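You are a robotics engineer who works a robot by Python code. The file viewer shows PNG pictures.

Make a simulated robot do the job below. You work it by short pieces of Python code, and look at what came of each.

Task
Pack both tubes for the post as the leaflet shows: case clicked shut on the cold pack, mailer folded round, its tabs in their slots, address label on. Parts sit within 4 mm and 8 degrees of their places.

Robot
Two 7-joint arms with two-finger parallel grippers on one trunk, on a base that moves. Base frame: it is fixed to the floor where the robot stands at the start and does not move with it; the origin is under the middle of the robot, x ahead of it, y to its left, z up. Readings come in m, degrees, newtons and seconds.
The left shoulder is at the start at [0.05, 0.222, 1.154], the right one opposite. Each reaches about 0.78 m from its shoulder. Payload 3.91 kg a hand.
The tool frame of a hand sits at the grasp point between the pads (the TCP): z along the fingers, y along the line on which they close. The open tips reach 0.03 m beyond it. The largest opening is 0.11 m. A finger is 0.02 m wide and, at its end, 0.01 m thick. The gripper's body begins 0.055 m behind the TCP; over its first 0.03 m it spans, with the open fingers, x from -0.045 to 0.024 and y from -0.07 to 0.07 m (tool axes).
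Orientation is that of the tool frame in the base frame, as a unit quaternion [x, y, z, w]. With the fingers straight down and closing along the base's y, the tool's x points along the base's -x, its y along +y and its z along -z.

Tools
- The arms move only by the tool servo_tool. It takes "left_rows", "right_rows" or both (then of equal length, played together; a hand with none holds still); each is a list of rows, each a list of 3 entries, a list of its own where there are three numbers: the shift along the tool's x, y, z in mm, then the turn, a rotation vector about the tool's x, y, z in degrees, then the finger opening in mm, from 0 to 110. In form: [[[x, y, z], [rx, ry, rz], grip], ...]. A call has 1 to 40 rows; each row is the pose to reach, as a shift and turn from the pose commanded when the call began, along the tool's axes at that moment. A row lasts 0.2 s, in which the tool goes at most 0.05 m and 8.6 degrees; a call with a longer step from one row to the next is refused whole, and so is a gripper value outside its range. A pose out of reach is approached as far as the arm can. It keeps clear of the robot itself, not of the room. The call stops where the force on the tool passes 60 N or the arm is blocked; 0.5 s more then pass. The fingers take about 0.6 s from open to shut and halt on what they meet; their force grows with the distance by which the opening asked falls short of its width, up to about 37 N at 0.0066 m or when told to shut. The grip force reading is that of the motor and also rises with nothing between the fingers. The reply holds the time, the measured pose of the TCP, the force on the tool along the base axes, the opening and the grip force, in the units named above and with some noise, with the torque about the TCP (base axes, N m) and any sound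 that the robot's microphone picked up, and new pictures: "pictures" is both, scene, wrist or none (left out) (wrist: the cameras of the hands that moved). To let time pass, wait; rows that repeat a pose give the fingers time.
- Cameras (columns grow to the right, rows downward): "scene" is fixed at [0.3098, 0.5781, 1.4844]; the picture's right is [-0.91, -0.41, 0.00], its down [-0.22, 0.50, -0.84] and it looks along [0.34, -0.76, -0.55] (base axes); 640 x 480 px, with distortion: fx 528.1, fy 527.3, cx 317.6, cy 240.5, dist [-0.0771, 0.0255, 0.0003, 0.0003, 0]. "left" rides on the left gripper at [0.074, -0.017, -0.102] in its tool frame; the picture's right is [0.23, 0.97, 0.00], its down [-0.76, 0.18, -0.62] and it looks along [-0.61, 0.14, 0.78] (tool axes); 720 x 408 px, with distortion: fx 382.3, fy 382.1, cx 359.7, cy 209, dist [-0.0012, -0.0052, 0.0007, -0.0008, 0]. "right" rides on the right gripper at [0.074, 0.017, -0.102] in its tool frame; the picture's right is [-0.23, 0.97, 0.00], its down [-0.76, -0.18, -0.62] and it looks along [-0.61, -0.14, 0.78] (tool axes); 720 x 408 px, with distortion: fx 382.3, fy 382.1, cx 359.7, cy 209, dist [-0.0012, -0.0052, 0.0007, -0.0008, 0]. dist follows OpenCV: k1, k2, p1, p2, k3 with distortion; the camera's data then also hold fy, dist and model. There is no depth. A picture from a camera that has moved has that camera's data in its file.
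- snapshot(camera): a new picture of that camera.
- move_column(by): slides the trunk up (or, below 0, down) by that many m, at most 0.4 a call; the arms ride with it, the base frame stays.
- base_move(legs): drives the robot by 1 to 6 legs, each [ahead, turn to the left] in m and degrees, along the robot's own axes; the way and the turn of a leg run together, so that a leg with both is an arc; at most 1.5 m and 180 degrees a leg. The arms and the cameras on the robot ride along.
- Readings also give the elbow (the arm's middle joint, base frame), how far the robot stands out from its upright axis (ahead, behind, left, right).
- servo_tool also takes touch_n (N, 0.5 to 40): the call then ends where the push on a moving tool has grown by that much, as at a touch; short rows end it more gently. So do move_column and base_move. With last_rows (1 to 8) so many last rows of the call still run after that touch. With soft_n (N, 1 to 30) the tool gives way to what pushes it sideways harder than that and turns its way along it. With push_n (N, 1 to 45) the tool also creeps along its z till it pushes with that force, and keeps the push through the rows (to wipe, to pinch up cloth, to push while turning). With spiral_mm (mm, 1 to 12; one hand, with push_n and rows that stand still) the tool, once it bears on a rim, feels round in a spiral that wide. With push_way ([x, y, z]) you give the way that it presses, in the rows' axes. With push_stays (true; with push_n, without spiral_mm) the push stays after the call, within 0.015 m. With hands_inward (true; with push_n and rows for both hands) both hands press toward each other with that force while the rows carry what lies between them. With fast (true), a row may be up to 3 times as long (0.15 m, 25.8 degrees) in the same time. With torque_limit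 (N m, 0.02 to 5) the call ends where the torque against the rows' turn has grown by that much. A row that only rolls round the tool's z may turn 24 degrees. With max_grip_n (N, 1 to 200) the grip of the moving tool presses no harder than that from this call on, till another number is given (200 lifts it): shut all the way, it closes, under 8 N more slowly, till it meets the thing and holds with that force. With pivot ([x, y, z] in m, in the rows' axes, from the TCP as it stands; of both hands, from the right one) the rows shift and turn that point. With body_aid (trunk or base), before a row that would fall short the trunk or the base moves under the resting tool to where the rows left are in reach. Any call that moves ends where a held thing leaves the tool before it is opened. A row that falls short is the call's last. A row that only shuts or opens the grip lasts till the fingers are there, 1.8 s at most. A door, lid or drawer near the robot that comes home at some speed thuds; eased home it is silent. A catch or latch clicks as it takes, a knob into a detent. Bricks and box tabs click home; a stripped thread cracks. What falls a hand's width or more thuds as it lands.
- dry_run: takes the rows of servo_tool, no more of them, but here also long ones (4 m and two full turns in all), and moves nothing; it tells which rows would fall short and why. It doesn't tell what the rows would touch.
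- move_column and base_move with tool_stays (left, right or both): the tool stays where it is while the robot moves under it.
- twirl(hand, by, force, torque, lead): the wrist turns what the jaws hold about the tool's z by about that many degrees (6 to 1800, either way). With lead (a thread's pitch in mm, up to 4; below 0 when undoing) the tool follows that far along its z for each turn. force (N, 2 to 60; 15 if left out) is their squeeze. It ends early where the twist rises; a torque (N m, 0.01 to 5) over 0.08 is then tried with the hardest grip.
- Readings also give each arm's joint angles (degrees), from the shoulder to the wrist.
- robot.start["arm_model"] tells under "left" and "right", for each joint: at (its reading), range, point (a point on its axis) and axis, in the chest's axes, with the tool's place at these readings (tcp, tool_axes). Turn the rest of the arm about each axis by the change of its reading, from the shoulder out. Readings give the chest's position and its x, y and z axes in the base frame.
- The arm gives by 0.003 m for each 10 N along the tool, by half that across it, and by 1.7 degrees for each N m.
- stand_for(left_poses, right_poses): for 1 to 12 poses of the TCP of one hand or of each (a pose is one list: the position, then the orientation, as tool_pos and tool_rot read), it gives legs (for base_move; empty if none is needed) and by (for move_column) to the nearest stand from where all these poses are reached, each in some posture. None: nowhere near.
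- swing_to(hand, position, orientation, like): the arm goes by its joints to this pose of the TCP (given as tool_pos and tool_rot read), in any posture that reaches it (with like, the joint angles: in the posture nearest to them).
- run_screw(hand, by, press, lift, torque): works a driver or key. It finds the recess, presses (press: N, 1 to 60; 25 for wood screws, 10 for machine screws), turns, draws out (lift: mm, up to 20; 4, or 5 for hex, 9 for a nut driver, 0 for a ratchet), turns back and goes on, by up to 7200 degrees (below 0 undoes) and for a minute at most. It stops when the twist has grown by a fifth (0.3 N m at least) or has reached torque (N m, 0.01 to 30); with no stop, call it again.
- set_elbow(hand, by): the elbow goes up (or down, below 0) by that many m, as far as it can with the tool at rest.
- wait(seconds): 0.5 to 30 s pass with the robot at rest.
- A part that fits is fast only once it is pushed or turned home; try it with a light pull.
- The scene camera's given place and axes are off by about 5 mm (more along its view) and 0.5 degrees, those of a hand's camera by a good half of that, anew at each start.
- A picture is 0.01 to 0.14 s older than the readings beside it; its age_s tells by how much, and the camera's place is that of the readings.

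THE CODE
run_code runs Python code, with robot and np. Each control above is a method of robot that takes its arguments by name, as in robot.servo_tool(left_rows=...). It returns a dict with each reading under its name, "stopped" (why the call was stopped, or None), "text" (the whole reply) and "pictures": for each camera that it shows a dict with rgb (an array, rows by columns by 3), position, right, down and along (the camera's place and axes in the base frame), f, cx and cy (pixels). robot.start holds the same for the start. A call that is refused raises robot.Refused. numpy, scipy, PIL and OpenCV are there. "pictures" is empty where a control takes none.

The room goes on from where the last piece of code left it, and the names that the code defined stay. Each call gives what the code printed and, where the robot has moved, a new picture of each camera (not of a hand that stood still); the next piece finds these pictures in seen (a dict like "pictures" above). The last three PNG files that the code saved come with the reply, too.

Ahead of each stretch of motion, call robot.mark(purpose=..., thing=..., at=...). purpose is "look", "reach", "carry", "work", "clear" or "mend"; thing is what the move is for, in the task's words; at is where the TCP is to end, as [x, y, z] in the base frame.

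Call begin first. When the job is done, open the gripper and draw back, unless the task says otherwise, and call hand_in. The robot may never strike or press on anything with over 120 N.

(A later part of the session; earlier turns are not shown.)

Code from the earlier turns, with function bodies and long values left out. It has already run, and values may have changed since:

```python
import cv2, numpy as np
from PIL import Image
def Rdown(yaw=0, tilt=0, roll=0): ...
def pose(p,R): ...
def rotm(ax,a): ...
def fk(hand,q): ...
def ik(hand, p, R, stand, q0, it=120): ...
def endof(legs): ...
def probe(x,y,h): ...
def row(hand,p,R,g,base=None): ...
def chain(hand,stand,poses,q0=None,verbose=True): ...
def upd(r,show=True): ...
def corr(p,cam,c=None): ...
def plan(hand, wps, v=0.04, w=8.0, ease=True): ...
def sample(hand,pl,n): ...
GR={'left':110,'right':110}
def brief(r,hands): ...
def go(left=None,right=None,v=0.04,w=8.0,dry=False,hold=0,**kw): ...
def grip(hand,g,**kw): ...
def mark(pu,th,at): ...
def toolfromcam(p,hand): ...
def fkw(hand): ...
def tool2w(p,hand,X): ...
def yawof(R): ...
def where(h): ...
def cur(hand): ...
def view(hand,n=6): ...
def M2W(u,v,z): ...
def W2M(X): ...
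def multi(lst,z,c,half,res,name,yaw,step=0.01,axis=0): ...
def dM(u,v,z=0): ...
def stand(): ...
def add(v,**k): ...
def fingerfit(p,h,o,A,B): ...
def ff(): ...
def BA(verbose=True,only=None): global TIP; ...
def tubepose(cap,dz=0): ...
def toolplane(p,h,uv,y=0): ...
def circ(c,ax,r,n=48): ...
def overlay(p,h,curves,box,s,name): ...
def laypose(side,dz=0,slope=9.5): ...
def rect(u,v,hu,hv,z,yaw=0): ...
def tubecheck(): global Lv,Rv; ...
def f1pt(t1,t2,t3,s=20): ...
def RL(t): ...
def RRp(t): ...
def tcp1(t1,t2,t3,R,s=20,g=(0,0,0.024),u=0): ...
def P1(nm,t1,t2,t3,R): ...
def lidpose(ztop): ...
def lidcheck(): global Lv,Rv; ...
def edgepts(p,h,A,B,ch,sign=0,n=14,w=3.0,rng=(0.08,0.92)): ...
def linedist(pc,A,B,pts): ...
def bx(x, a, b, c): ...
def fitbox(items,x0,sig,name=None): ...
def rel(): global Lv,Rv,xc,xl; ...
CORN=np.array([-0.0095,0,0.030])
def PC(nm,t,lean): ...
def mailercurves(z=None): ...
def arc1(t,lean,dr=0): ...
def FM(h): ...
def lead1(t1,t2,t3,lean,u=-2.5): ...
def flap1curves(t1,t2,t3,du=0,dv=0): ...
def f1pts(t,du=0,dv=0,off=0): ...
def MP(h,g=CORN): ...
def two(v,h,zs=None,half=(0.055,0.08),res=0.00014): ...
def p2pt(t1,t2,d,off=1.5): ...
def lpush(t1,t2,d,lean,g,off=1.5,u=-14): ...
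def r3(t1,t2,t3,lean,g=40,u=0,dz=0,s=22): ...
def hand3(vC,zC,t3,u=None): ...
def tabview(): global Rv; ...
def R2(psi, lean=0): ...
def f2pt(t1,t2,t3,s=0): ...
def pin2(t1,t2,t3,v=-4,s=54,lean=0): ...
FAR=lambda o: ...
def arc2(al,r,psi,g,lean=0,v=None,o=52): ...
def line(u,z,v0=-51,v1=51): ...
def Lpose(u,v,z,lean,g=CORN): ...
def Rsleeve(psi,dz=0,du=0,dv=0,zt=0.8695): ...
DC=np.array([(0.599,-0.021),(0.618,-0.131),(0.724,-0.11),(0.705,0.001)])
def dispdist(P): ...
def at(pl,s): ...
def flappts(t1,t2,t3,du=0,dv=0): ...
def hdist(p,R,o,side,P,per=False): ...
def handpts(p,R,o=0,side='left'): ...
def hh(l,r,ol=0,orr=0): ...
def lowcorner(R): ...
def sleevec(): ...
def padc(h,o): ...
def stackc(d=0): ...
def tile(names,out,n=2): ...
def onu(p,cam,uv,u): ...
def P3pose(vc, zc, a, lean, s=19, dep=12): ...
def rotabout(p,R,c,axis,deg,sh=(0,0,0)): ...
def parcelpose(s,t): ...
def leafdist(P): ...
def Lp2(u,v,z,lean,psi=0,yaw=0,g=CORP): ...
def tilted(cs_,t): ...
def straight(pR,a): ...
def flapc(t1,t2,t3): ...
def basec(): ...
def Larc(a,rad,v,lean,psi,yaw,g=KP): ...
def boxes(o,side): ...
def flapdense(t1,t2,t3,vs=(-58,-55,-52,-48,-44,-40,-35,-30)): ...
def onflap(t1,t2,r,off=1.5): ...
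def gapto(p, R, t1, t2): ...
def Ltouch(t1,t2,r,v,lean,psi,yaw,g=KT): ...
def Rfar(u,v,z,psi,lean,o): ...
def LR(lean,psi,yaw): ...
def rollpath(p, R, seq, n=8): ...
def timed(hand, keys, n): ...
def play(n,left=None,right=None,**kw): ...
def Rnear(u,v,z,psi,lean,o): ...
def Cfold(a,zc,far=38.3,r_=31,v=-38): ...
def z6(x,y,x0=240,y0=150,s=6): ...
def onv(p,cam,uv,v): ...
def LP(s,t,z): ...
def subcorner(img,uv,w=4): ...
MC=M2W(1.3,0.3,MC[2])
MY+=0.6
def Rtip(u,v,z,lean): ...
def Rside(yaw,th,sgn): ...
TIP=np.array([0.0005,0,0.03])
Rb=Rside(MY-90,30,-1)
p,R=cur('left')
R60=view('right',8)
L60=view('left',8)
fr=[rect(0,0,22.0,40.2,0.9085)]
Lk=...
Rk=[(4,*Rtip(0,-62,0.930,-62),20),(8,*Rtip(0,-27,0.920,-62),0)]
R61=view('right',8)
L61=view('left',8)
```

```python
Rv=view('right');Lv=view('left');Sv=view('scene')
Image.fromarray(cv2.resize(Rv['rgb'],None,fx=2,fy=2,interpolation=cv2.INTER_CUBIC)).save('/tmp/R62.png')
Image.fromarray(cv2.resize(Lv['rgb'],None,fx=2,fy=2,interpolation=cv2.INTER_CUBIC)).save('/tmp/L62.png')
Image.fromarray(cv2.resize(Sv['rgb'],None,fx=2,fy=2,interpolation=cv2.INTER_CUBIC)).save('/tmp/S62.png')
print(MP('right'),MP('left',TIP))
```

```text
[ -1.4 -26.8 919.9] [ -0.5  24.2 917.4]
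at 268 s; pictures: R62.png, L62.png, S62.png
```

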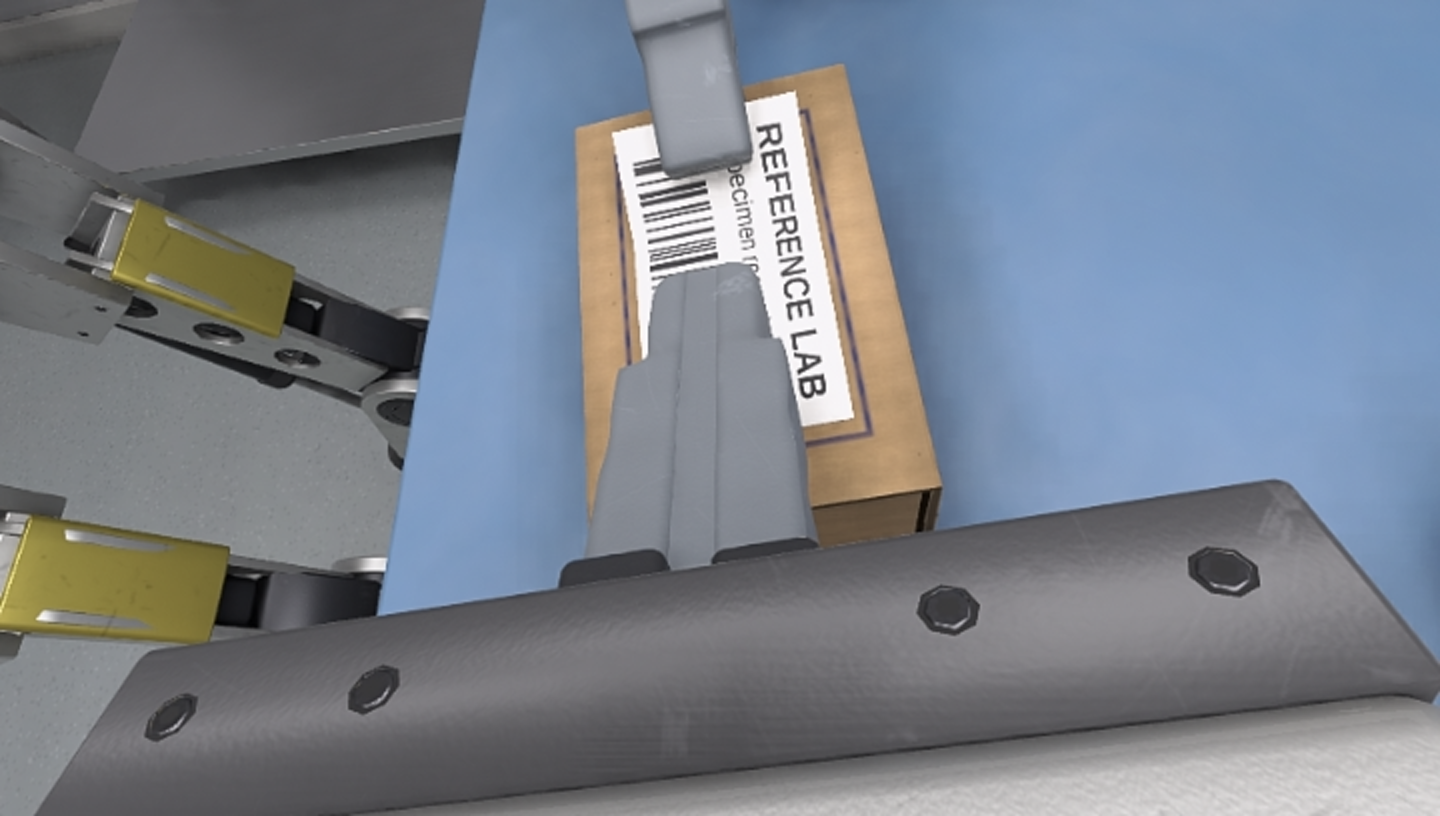

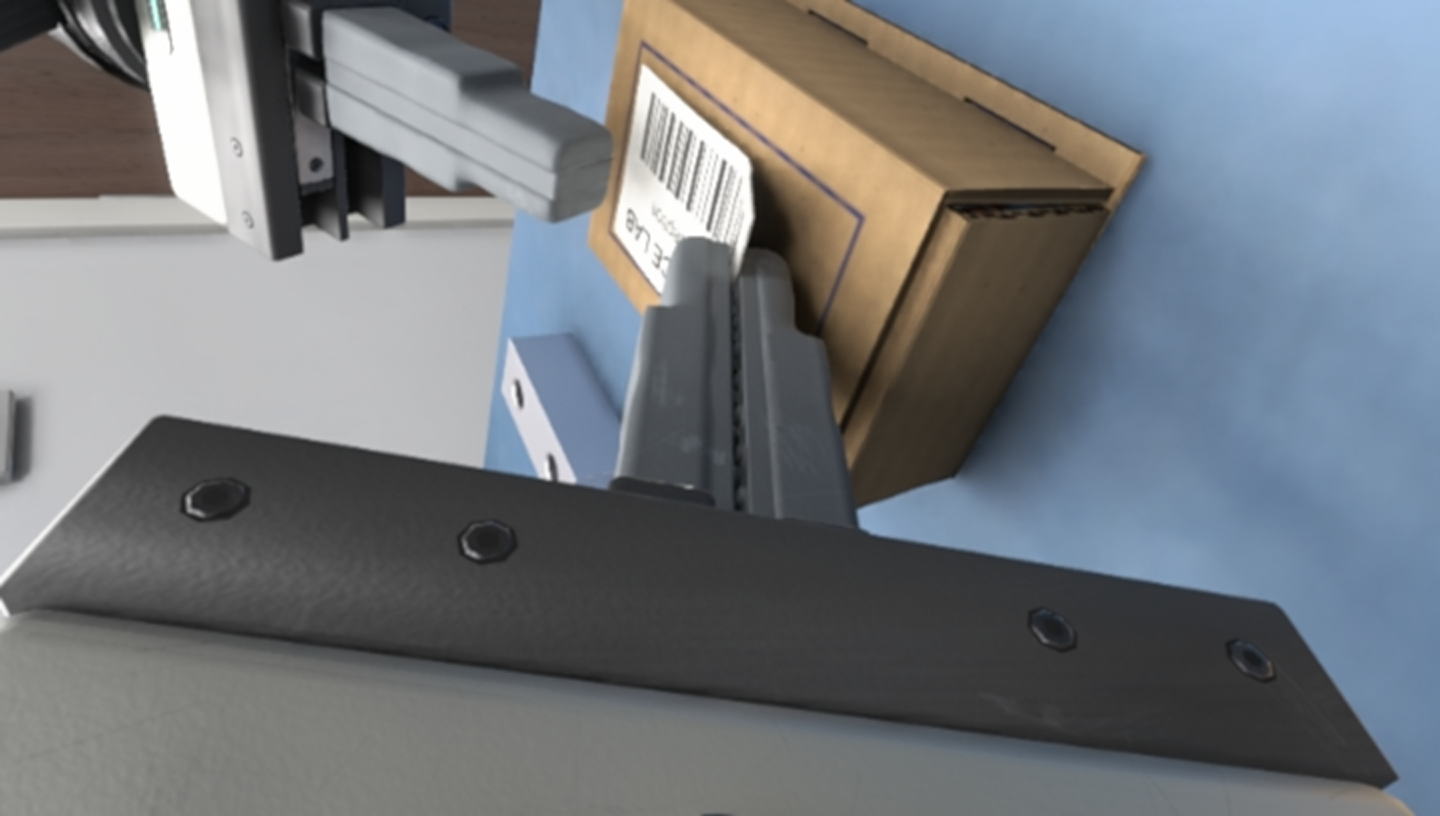

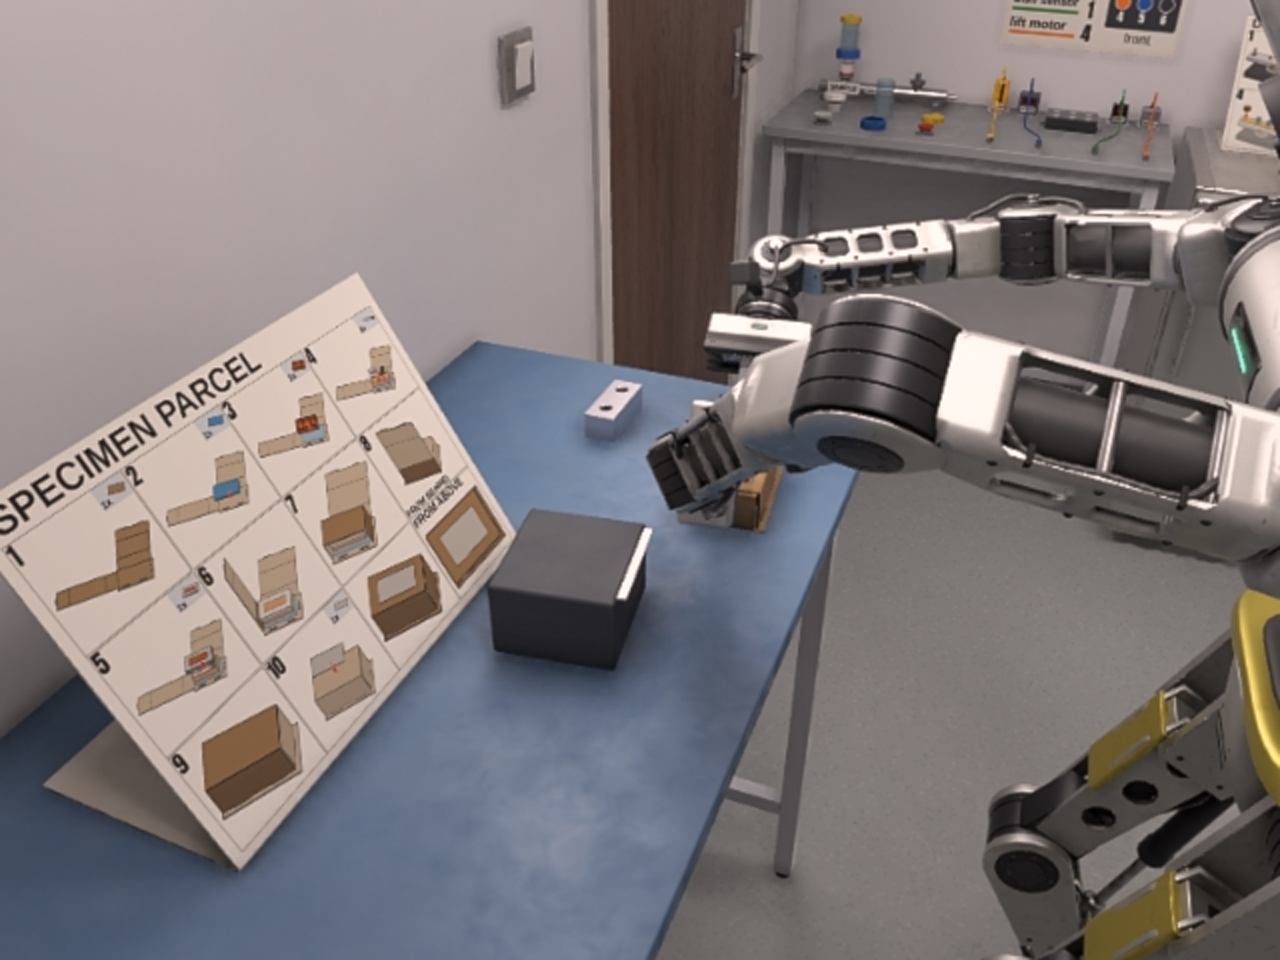

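```python
p1,R1=Rtip(0,-27,0.9105,-62);p2,_=Rtip(0,-27,0.9035,-62)
print(W2M(p1+R1.apply(CORN)), hh(cur('left'),(p2,R1)))
mark('work','address label',Rtip(0,-27,0.907,-62)[0])
r=play(9,right=[(2,p1,R1,0),(9,p2,R1,0)],touch_n=6)
print(MP('right'),MP('left',TIP), r['left_wrist_force'])
```

```text
[ -0.  -27.  910.5] 37.1
t 269.9 stopped: stopped in row 9 (right hand): the force on the tool changed by as much as was asked; the commanded pose now lies on the row's line, as far along as the tool got
  right pos [0.6002, -0.359, 0.931] rot [0.559, 0.647, 0.343, -0.389] F [-0.5, 0.1, 0.8] T [0.02, 0.02, -0.06] open 0.0 gf 27.5 q [65.1, 44.1, -73.1, 65.4, -42.1, 72.4, -90.8]
  > right joints allow a turn about the tool's z of: [290.0, -90.0]
  > stopped in row 9 (right hand): the force on the tool changed by as much as was asked; the commanded pose now lies on the row's line, as far along as the tool got
[  1.  -27.5 909.1] [ -1.   23.  917.7] [0.3, -0.5, 0.7]
at 270 s; pictures: scene, right
```

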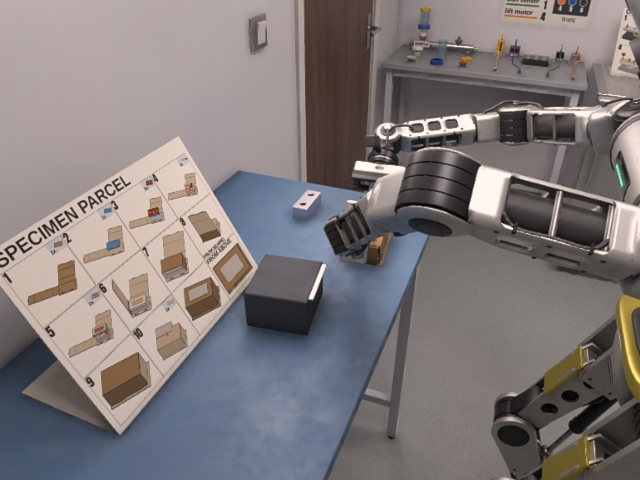

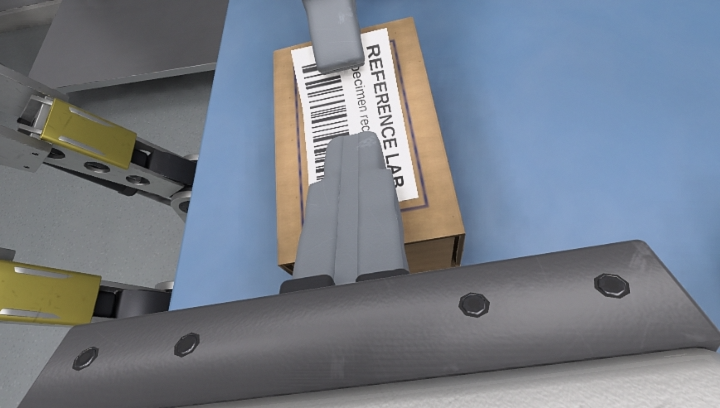

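```python
def press(n=10,rows=2,stay=False):
    p,R=cur('right');w=R.inv().apply([0,0,-1.0])
    r=robot.servo_tool(right_rows=[[[0,0,0],[0,0,0],GR['right']]]*rows,push_n=n,push_way=[float(x) for x in w],**({'push_stays':True} if stay else {}))
    upd(r,False);brief(r,['right']);print(MP('right'));return r
r=press(10,3)
Rv=view('right');Lv=view('left')
Image.fromarray(cv2.resize(Rv['rgb'][0:300,220:520],None,fx=3,fy=3,interpolation=cv2.INTER_CUBIC)).save('/tmp/R63.png')
Image.fromarray(cv2.resize(Lv['rgb'][0:260,220:600],None,fx=3,fy=3,interpolation=cv2.INTER_CUBIC)).save('/tmp/L63.png')
for v in(-6,-4,-2,0): print(v,hh(cur('left'),Rtip(0,v,0.914,-62)),hh(cur('left'),Rtip(0,v,0.908,-62)))
```

```text
t 270.6 stopped: None
  right pos [0.6018, -0.3568, 0.9305] rot [0.559, 0.645, 0.344, -0.392] F [0.6, 0.2, 10.3] T [0.22, 0.01, 0.03] open 0.0 gf 28.0 q [64.8, 43.8, -73.0, 64.9, -41.8, 72.6, -91.0]
  > left_mean force: [0.89, -0.27, 0.41]
  > right_mean force: [0.17, -0.12, 7.19]
  > right joints allow a turn about the tool's z of: [290.0, -90.0]
[  1.6 -26.3 908.1]
-6 16.0 15.0
-4 14.1 13.0
-2 12.3 11.0
0 10.6 9.0
at 271 s; pictures: scene, R63.png, L63.png
```

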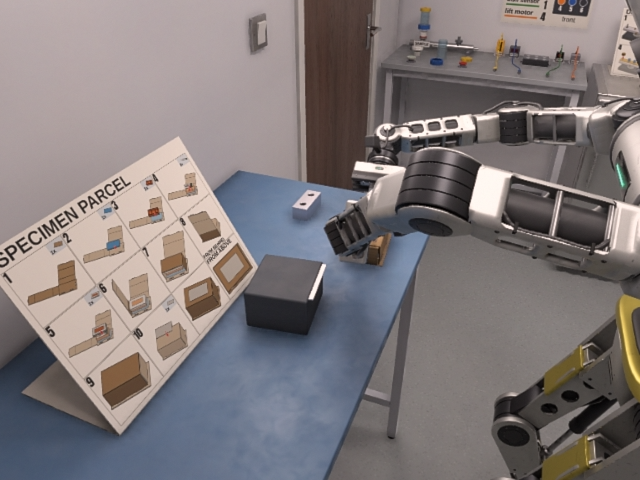

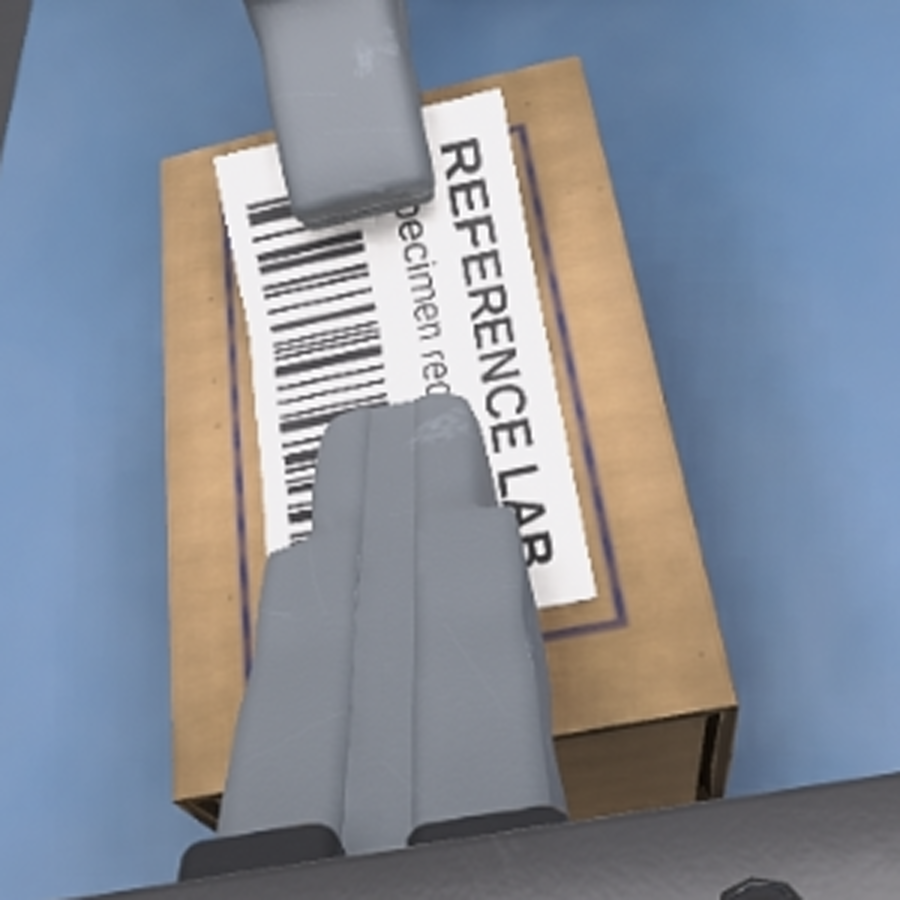

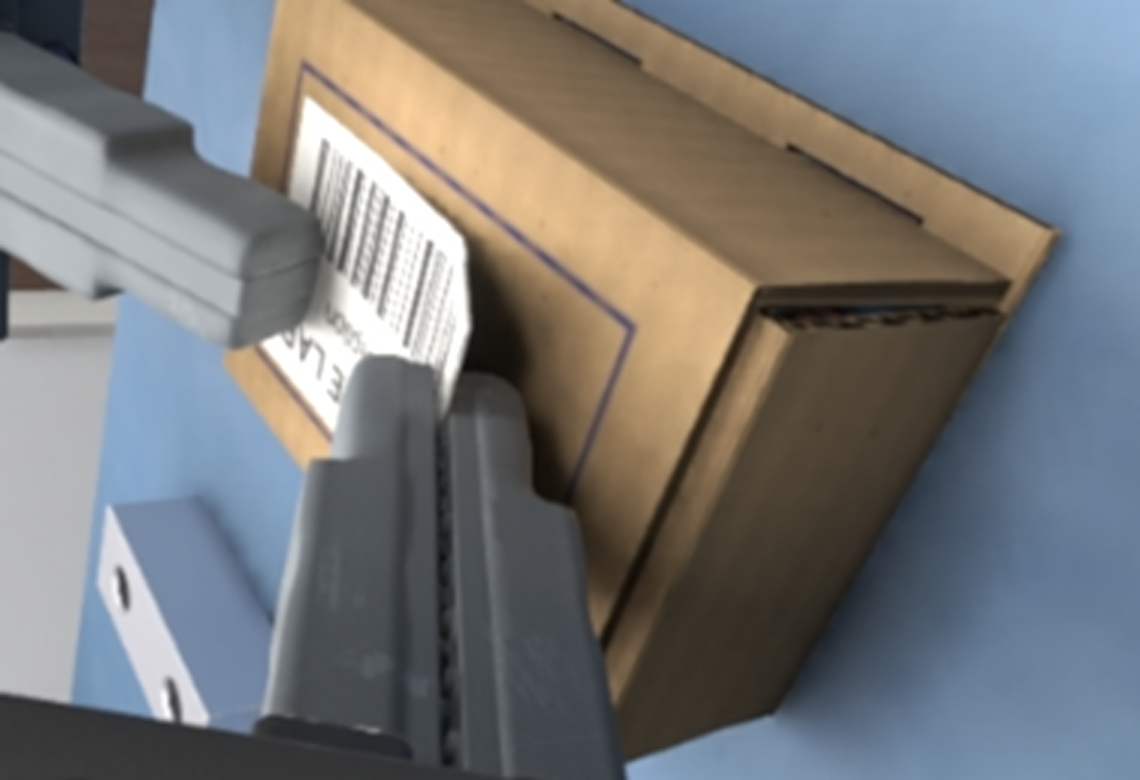

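```python
pl,Rl=cur('left')
pe=pl+dM(0,26,7)
pf=M2W(-5,85,0.975)-Rb.apply(TIP)
print(dispdist(handpts(pe,Rl,6)),dispdist(handpts(pf,Rb,40)),dispdist(handpts((pe+pf)/2,Rb,25)))
mark('clear','address label',pe)
r=play(7,left=[(1,pl+dM(0,0,2),Rl,0),(2,pl+dM(0,0,3.5),Rl,6),(3,pl+dM(0,1,3.8),Rl,6),(7,pe,Rl,6)])
print(MP('right'),MP('left',TIP), r['right_wrist_force'])
Rv=view('right');Lv=view('left')
Image.fromarray(cv2.resize(Rv['rgb'][0:300,220:520],None,fx=3,fy=3,interpolation=cv2.INTER_CUBIC)).save('/tmp/R64.png')
Image.fromarray(cv2.resize(Lv['rgb'][0:260,180:560],None,fx=3,fy=3,interpolation=cv2.INTER_CUBIC)).save('/tmp/L64.png')
```

```text
0.0 20.4 6.6
t 273.0 stopped: None
  left pos [0.5848, -0.2367, 0.9379] rot [-0.067, 0.862, -0.5, 0.04] F [0.2, 0.4, -0.1] T [-0.01, 0.0, 0.01] open 0.0055 gf 0.1 q [105.5, 12.1, -141.9, 80.4, -137.8, -31.2, -33.3]
  > left joints allow a turn about the tool's z of: [150.0, -210.0]
[  2.1 -26.  908.1] [  1.5  48.1 924.7] [-0.6, 0.2, 10.3]
at 273 s; pictures: scene, left, R64.png, L64.png
```

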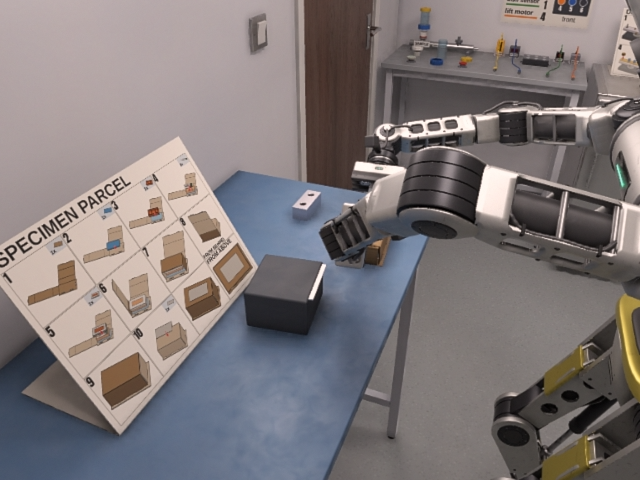

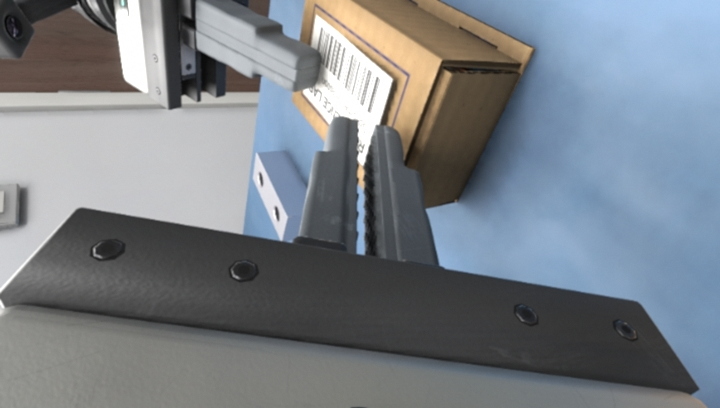

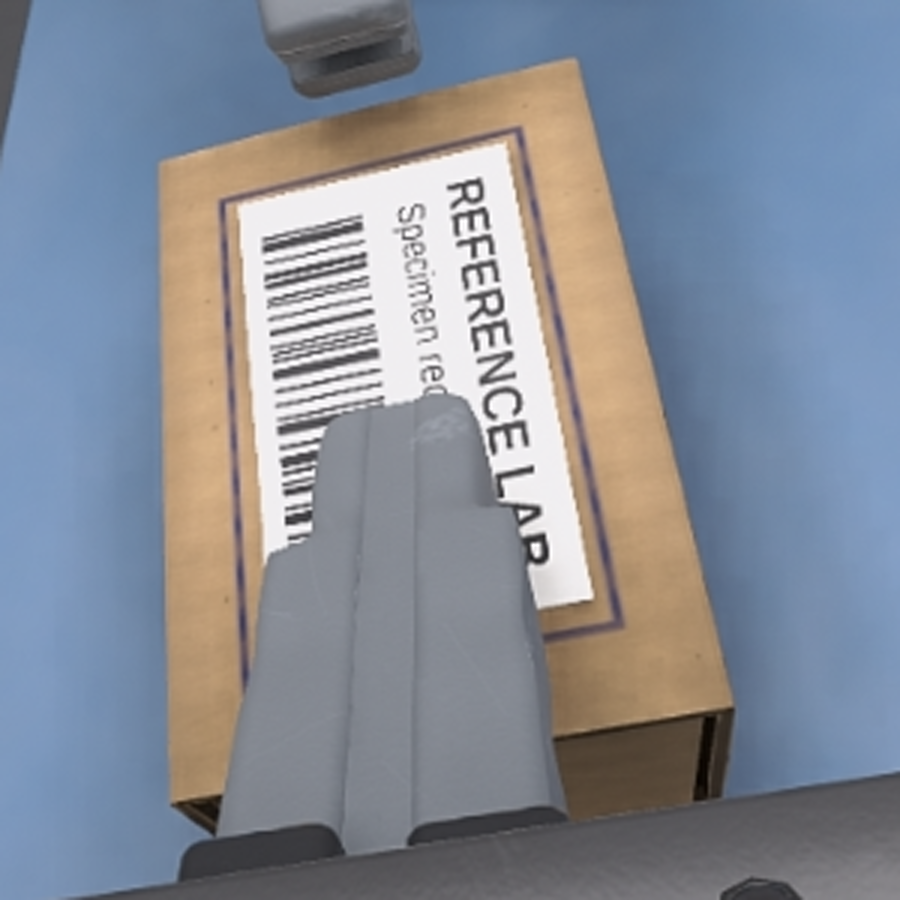

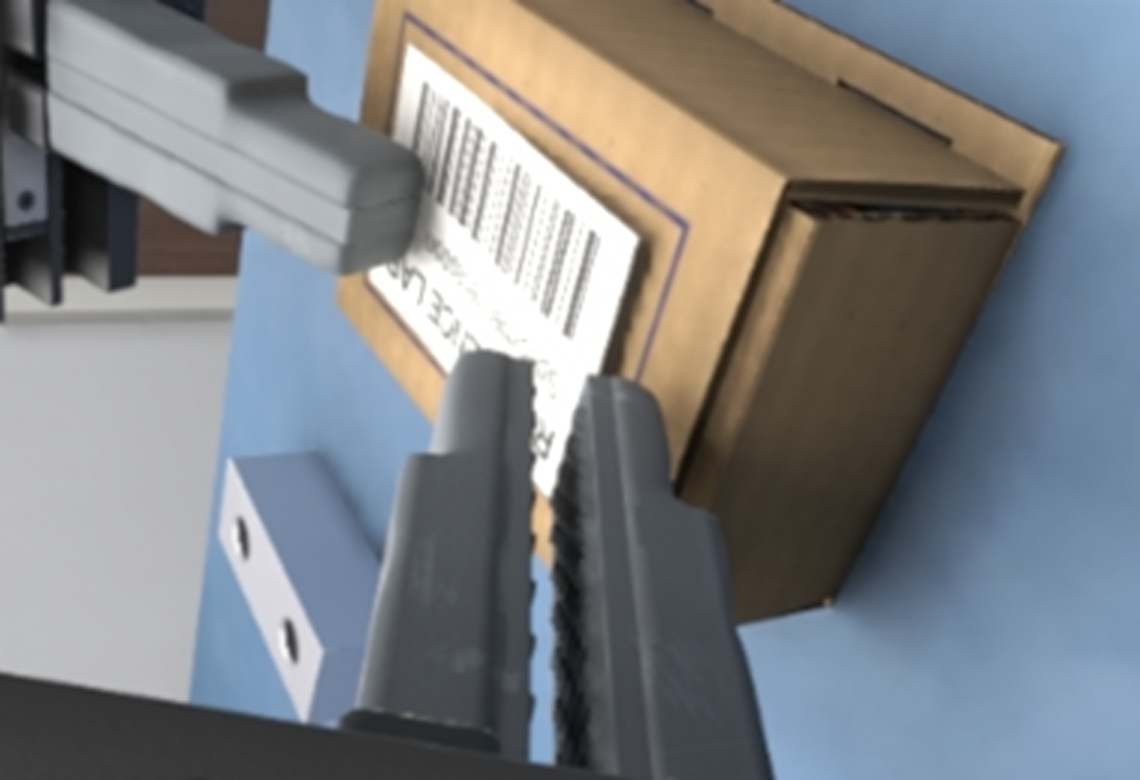

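```python
S2=view('scene')
a=cv2.resize(Sv['rgb'][190:350,220:420],None,fx=4,fy=4,interpolation=cv2.INTER_CUBIC);b=cv2.resize(S2['rgb'][190:350,220:420],None,fx=4,fy=4,interpolation=cv2.INTER_CUBIC)
Image.fromarray(np.concatenate([a,b],1)).save('/tmp/S64.png')
ga=cv2.cvtColor(Sv['rgb'][270:340,235:330],cv2.COLOR_RGB2GRAY).astype(np.float32);gb=cv2.cvtColor(S2['rgb'][270:340,235:330],cv2.COLOR_RGB2GRAY).astype(np.float32)
print('dispenser shift px',cv2.findTransformECC(ga,gb,np.eye(2,3,dtype=np.float32),cv2.MOTION_TRANSLATION)[1][:,2])
pl,Rl=cur('left');P=handpts(pl,Rl,6);d=np.array([dispdist(x[None]) for x in P]);i=np.argsort(d)[:8]
for k in i: print(d[k],W2M(P[k]),(Rl.inv().apply(P[k]-pl)*1000).round())
```

```text
dispenser shift px [0.023  0.0037]
0.0 [ 26.1 208.9 935.9] [ -25.   70. -115.]
0.0 [ 16.2 208.8 935.9] [ -15.   70. -115.]
0.0 [ 16.3 200.2 930.9] [ -15.   70. -105.]
0.0 [ 26.2 200.2 930.9] [ -25.   70. -105.]
0.0 [ 36.  200.3 931. ] [ -35.   70. -105.]
0.0 [ 45.8 209.1 936. ] [ -45.   70. -115.]
0.0 [ 35.9 209.  935.9] [ -35.   70. -115.]
0.0 [ 45.9 200.4 931. ] [ -45.   70. -105.]
at 273 s; pictures: S64.png
```

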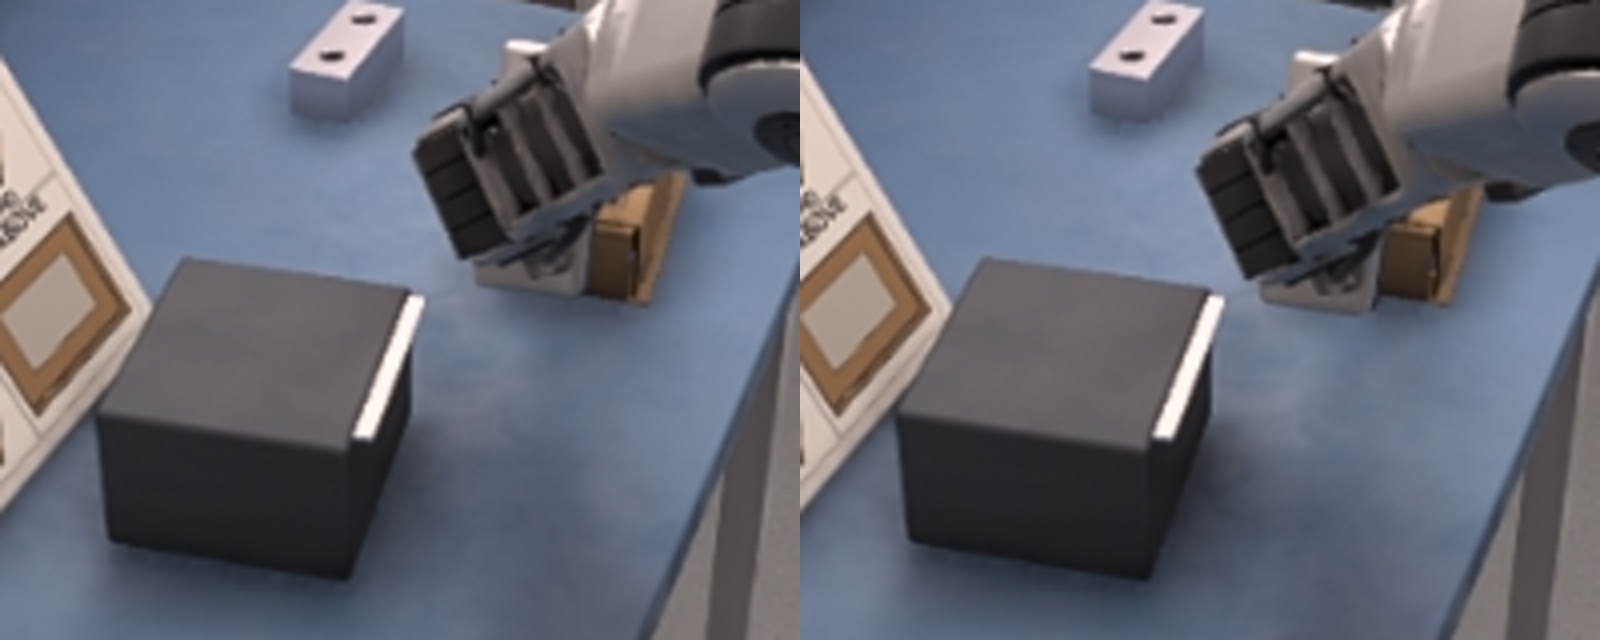

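```python
def dispdist(P):
    c=DC.mean(0);ex=DC[2]-DC[1];ex/=np.linalg.norm(ex);ey=np.array([-ex[1],ex[0]])
    Q=np.c_[(P[:,:2]-c)@ex,(P[:,:2]-c)@ey,P[:,2]]
    return round(np.linalg.norm(np.maximum(np.c_[abs(Q[:,0])-0.055,abs(Q[:,1])-0.057,Q[:,2]-0.937],0),axis=1).min()*1000,1)
pl,Rl=cur('left')
pf=M2W(-35,115,1.005)-Rb.apply(TIP)
ds=[dispdist(handpts(pl+(pf-pl)*s,Rb,6+54*s)) for s in np.linspace(0,1,6)];print(ds)
m=MP('right');z0=m[2]/1000
K=lambda t,u,v,z,g=0:(t,*Rtip(u,v,z,-62),g)
rk=[K(1,m[0],m[1],z0+0.005),K(2,0.5,-21,z0+0.009),K(3,0,-7,z0+0.009),K(4,0,0,z0+0.006),K(5,0,0,z0+0.003),K(6,0,0,z0+0.001),K(7,0,0,z0)]
lk=[(1,pl+(pf-pl)*0.08,Rl,6),(2,pl+(pf-pl)*0.25,Rl,12),(6,pl+(pf-pl)*0.94,Rb,60),(7,pf,Rb,60)]
print([hh((pl+(pf-pl)*s,Rb),Rtip(0,v,0.915,-62),6+54*s) for s,v in((0.08,-26),(0.25,-21),(0.42,-7),(0.6,0),(1,27))])
assert min(ds)>8
mark('work','address label',rk[-1][1])
r=play(7,left=lk,right=rk)
print(MP('right'),MP('left',TIP))
```

```text
[np.float64(1.9), np.float64(9.8), np.float64(17.7), np.float64(30.0), np.float64(45.8), np.float64(62.4)]
[63.6, 72.7, 76.8, 89.6, 105.5]
Traceback (most recent call last):
  File "code163", line 13, in <module>
    assert min(ds)>8
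           ^^^^^^^^^
AssertionError
at 273 s; pictures: none, as the robot has not moved
```

```python
mark('work','address label',rk[-1][1])
r=play(7,left=lk,right=rk)
print(MP('right'),MP('left',TIP))
```

```text
t 274.8 stopped: None
  left pos [0.5383, -0.1748, 1.0188] rot [-0.062, 0.864, -0.498, 0.037] F [-0.7, -0.6, 0.1] T [0.03, -0.02, 0.03] open 0.06 gf 0.1 q [123.2, 24.6, -146.9, 99.4, -141.8, -32.4, -29.4]
  right pos [0.5957, -0.3315, 0.9321] rot [0.559, 0.65, 0.337, -0.389] F [-0.1, 0.8, 9.2] T [0.19, 0.06, -0.01] open 0.0 gf 27.9 q [65.2, 42.5, -73.7, 68.3, -43.7, 69.4, -87.6]
  > left joints allow a turn about the tool's z of: [160.0, -200.0]
  > right joints allow a turn about the tool's z of: [290.0, -90.0]
[ -1.6  -0.5 908.8] [ -35.2  116.1 1003.9]
at 275 s; pictures: scene, right, left
```

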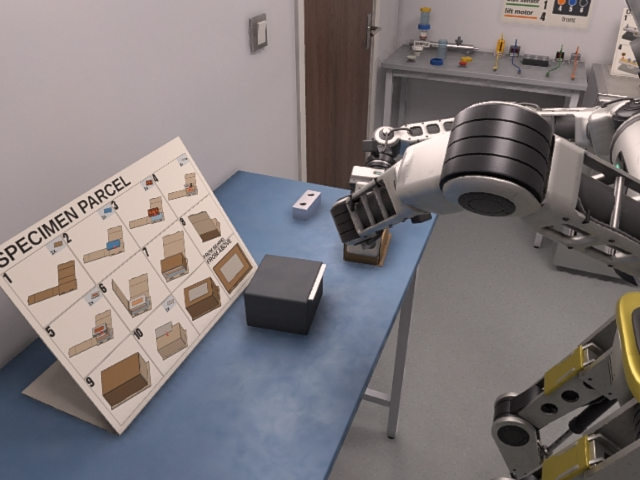

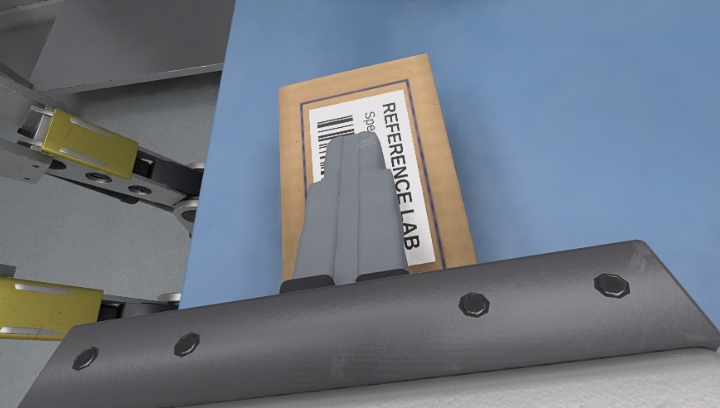

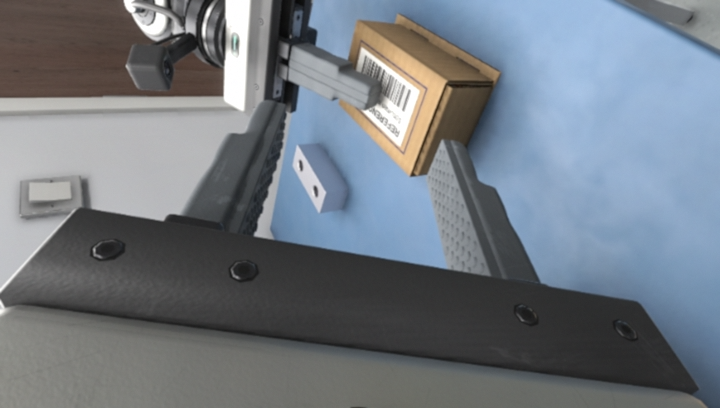

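```python
def hop(u,v,g,dz=0):
    m=MP('right');z0=m[2]/1000;z1=z0+dz/1000;g0=GR['right']
    a=lambda s:(m[0]+(u-m[0])*s,m[1]+(v-m[1])*s)
    rk=[K(1,*a(0),z0+0.005,g0),K(2,*a(0.22),z0+0.009,g0),K(3,*a(0.75),z0+0.009,g),K(4,*a(1),z0+0.006,g),K(5,u,v,z1+0.003,g),K(6,u,v,z1+0.001,g),K(7,u,v,z1,g)]
    mark('work','address label',rk[-1][1])
    r=play(7,right=rk);print(MP('right'));return r
r=hop(0.3,29,0)
Lv=view('left')
Image.fromarray(cv2.resize(Lv['rgb'][0:200,320:520],None,fx=5,fy=5,interpolation=cv2.INTER_CUBIC)).save('/tmp/L65.png')
```

```text
t 276.4 stopped: None
  right pos [0.5927, -0.3016, 0.9305] rot [0.56, 0.65, 0.337, -0.388] F [0.3, 0.2, 10.8] T [0.23, 0.02, -0.02] open 0.0 gf 27.5 q [65.2, 40.2, -74.1, 70.3, -45.3, 65.9, -84.9]
  > right joints allow a turn about the tool's z of: [290.0, -90.0]
[  0.4  30.1 908.4]
at 277 s; pictures: scene, right, L65.png
```

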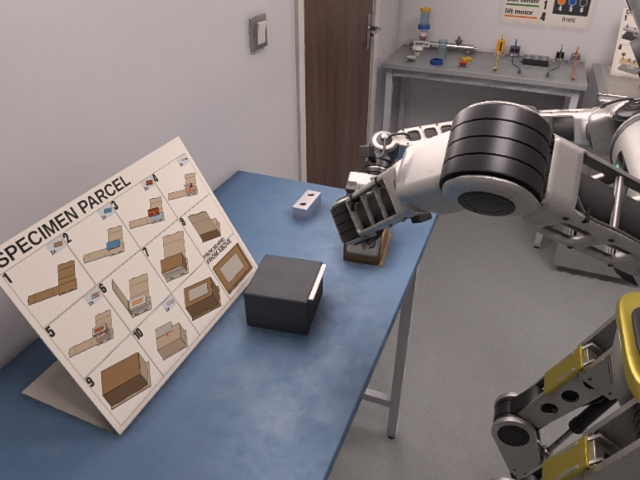

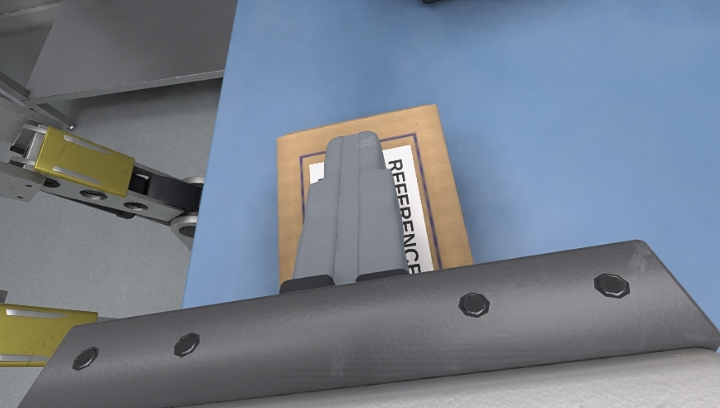

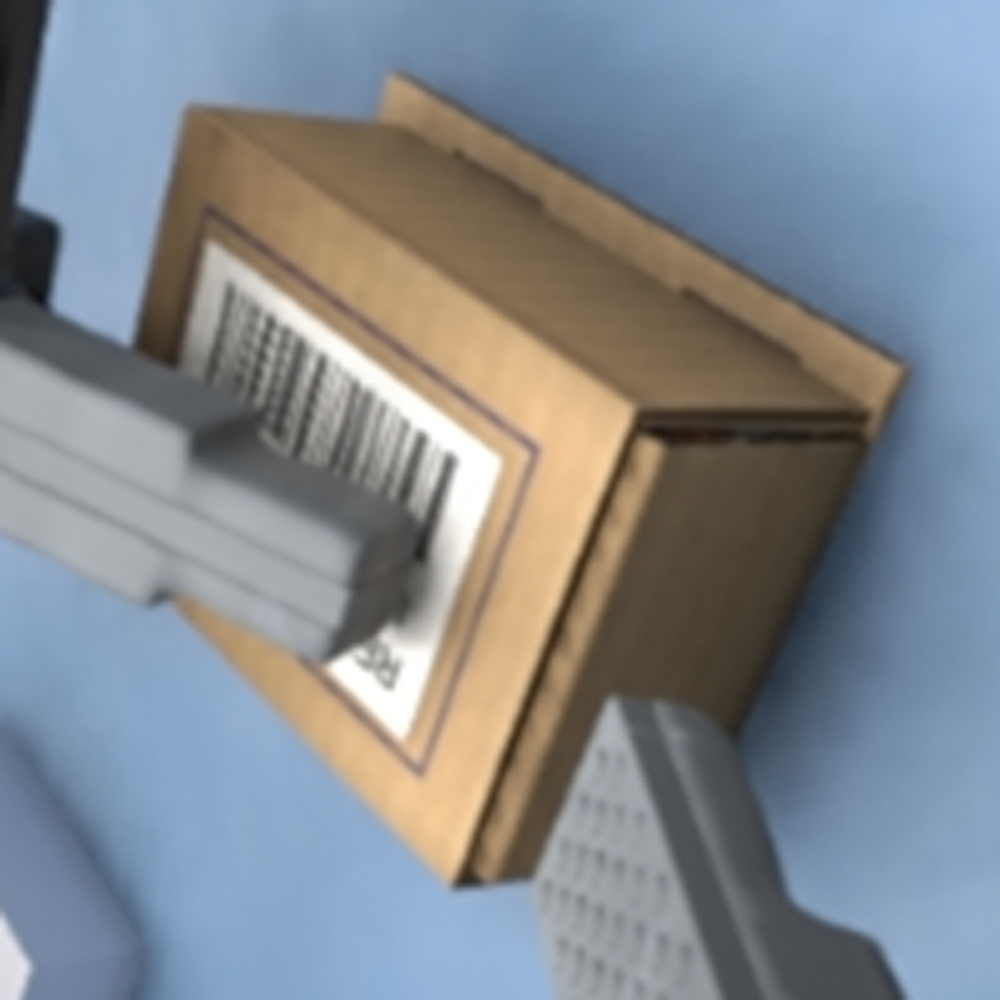

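```python
r=hop(0.3,29,22,-0.7)
Lv=view('left')
Image.fromarray(cv2.resize(Lv['rgb'][0:200,320:520],None,fx=5,fy=5,interpolation=cv2.INTER_CUBIC)).save('/tmp/L66.png')
```

```text
t 278.4 stopped: None
  right pos [0.5945, -0.3027, 0.9308] rot [0.56, 0.651, 0.336, -0.388] F [0.7, 0.1, 10.3] T [0.23, -0.04, -0.01] open 0.0222 gf 0.0 q [65.2, 40.0, -73.9, 69.9, -45.5, 66.2, -84.8]
  > right joints allow a turn about the tool's z of: [290.0, -90.0]
[  2.4  28.2 908.5]
at 278 s; pictures: scene, right, L66.png
```

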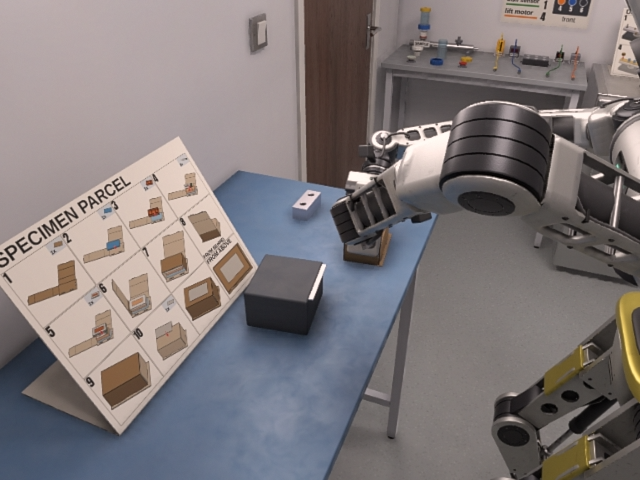

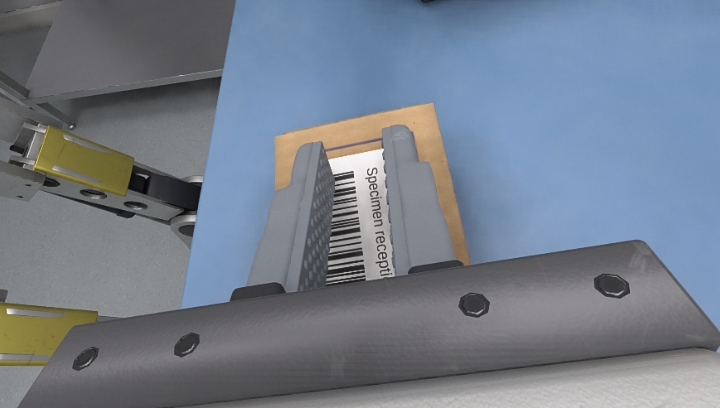

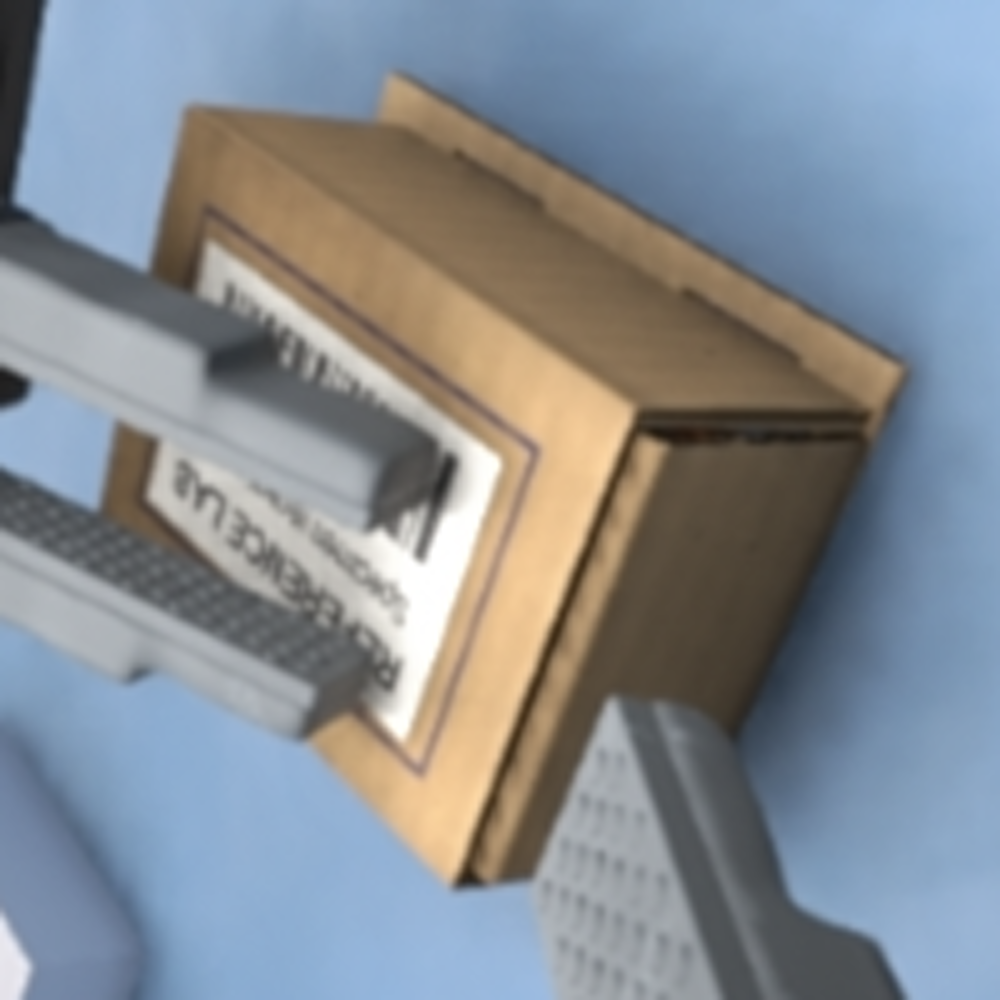

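```python
r=hop(0.8,0,22,-0.5)
if r['stopped'] is None and 6<r['right_wrist_force'][2]<20:
    r=hop(0.3,-28,22,-(12-r['right_wrist_force'][2])*0.25)
Lv=view('left')
Image.fromarray(cv2.resize(Lv['rgb'][0:200,320:520],None,fx=5,fy=5,interpolation=cv2.INTER_CUBIC)).save('/tmp/L67.png')
```

```text
t 280.1 stopped: None
  right pos [0.598, -0.3318, 0.9302] rot [0.56, 0.645, 0.341, -0.392] F [-0.1, -0.5, 13.6] T [0.3, -0.02, 0.01] open 0.0222 gf 0.0 q [64.2, 42.2, -72.3, 67.8, -44.0, 69.5, -87.6]
  > right joints allow a turn about the tool's z of: [290.0, -90.0]
[  1.5  -0.7 908.5]
t 281.7 stopped: None
  right pos [0.5996, -0.3583, 0.9309] rot [0.562, 0.649, 0.334, -0.39] F [-0.3, 1.3, 8.3] T [0.19, -0.08, 0.01] open 0.0222 gf 0.1 q [64.5, 44.0, -71.8, 65.8, -43.9, 73.2, -89.2]
  > right joints allow a turn about the tool's z of: [290.0, -90.0]
[ -1.8 -27.3 908.9]
at 282 s; pictures: scene, right, L67.png
```

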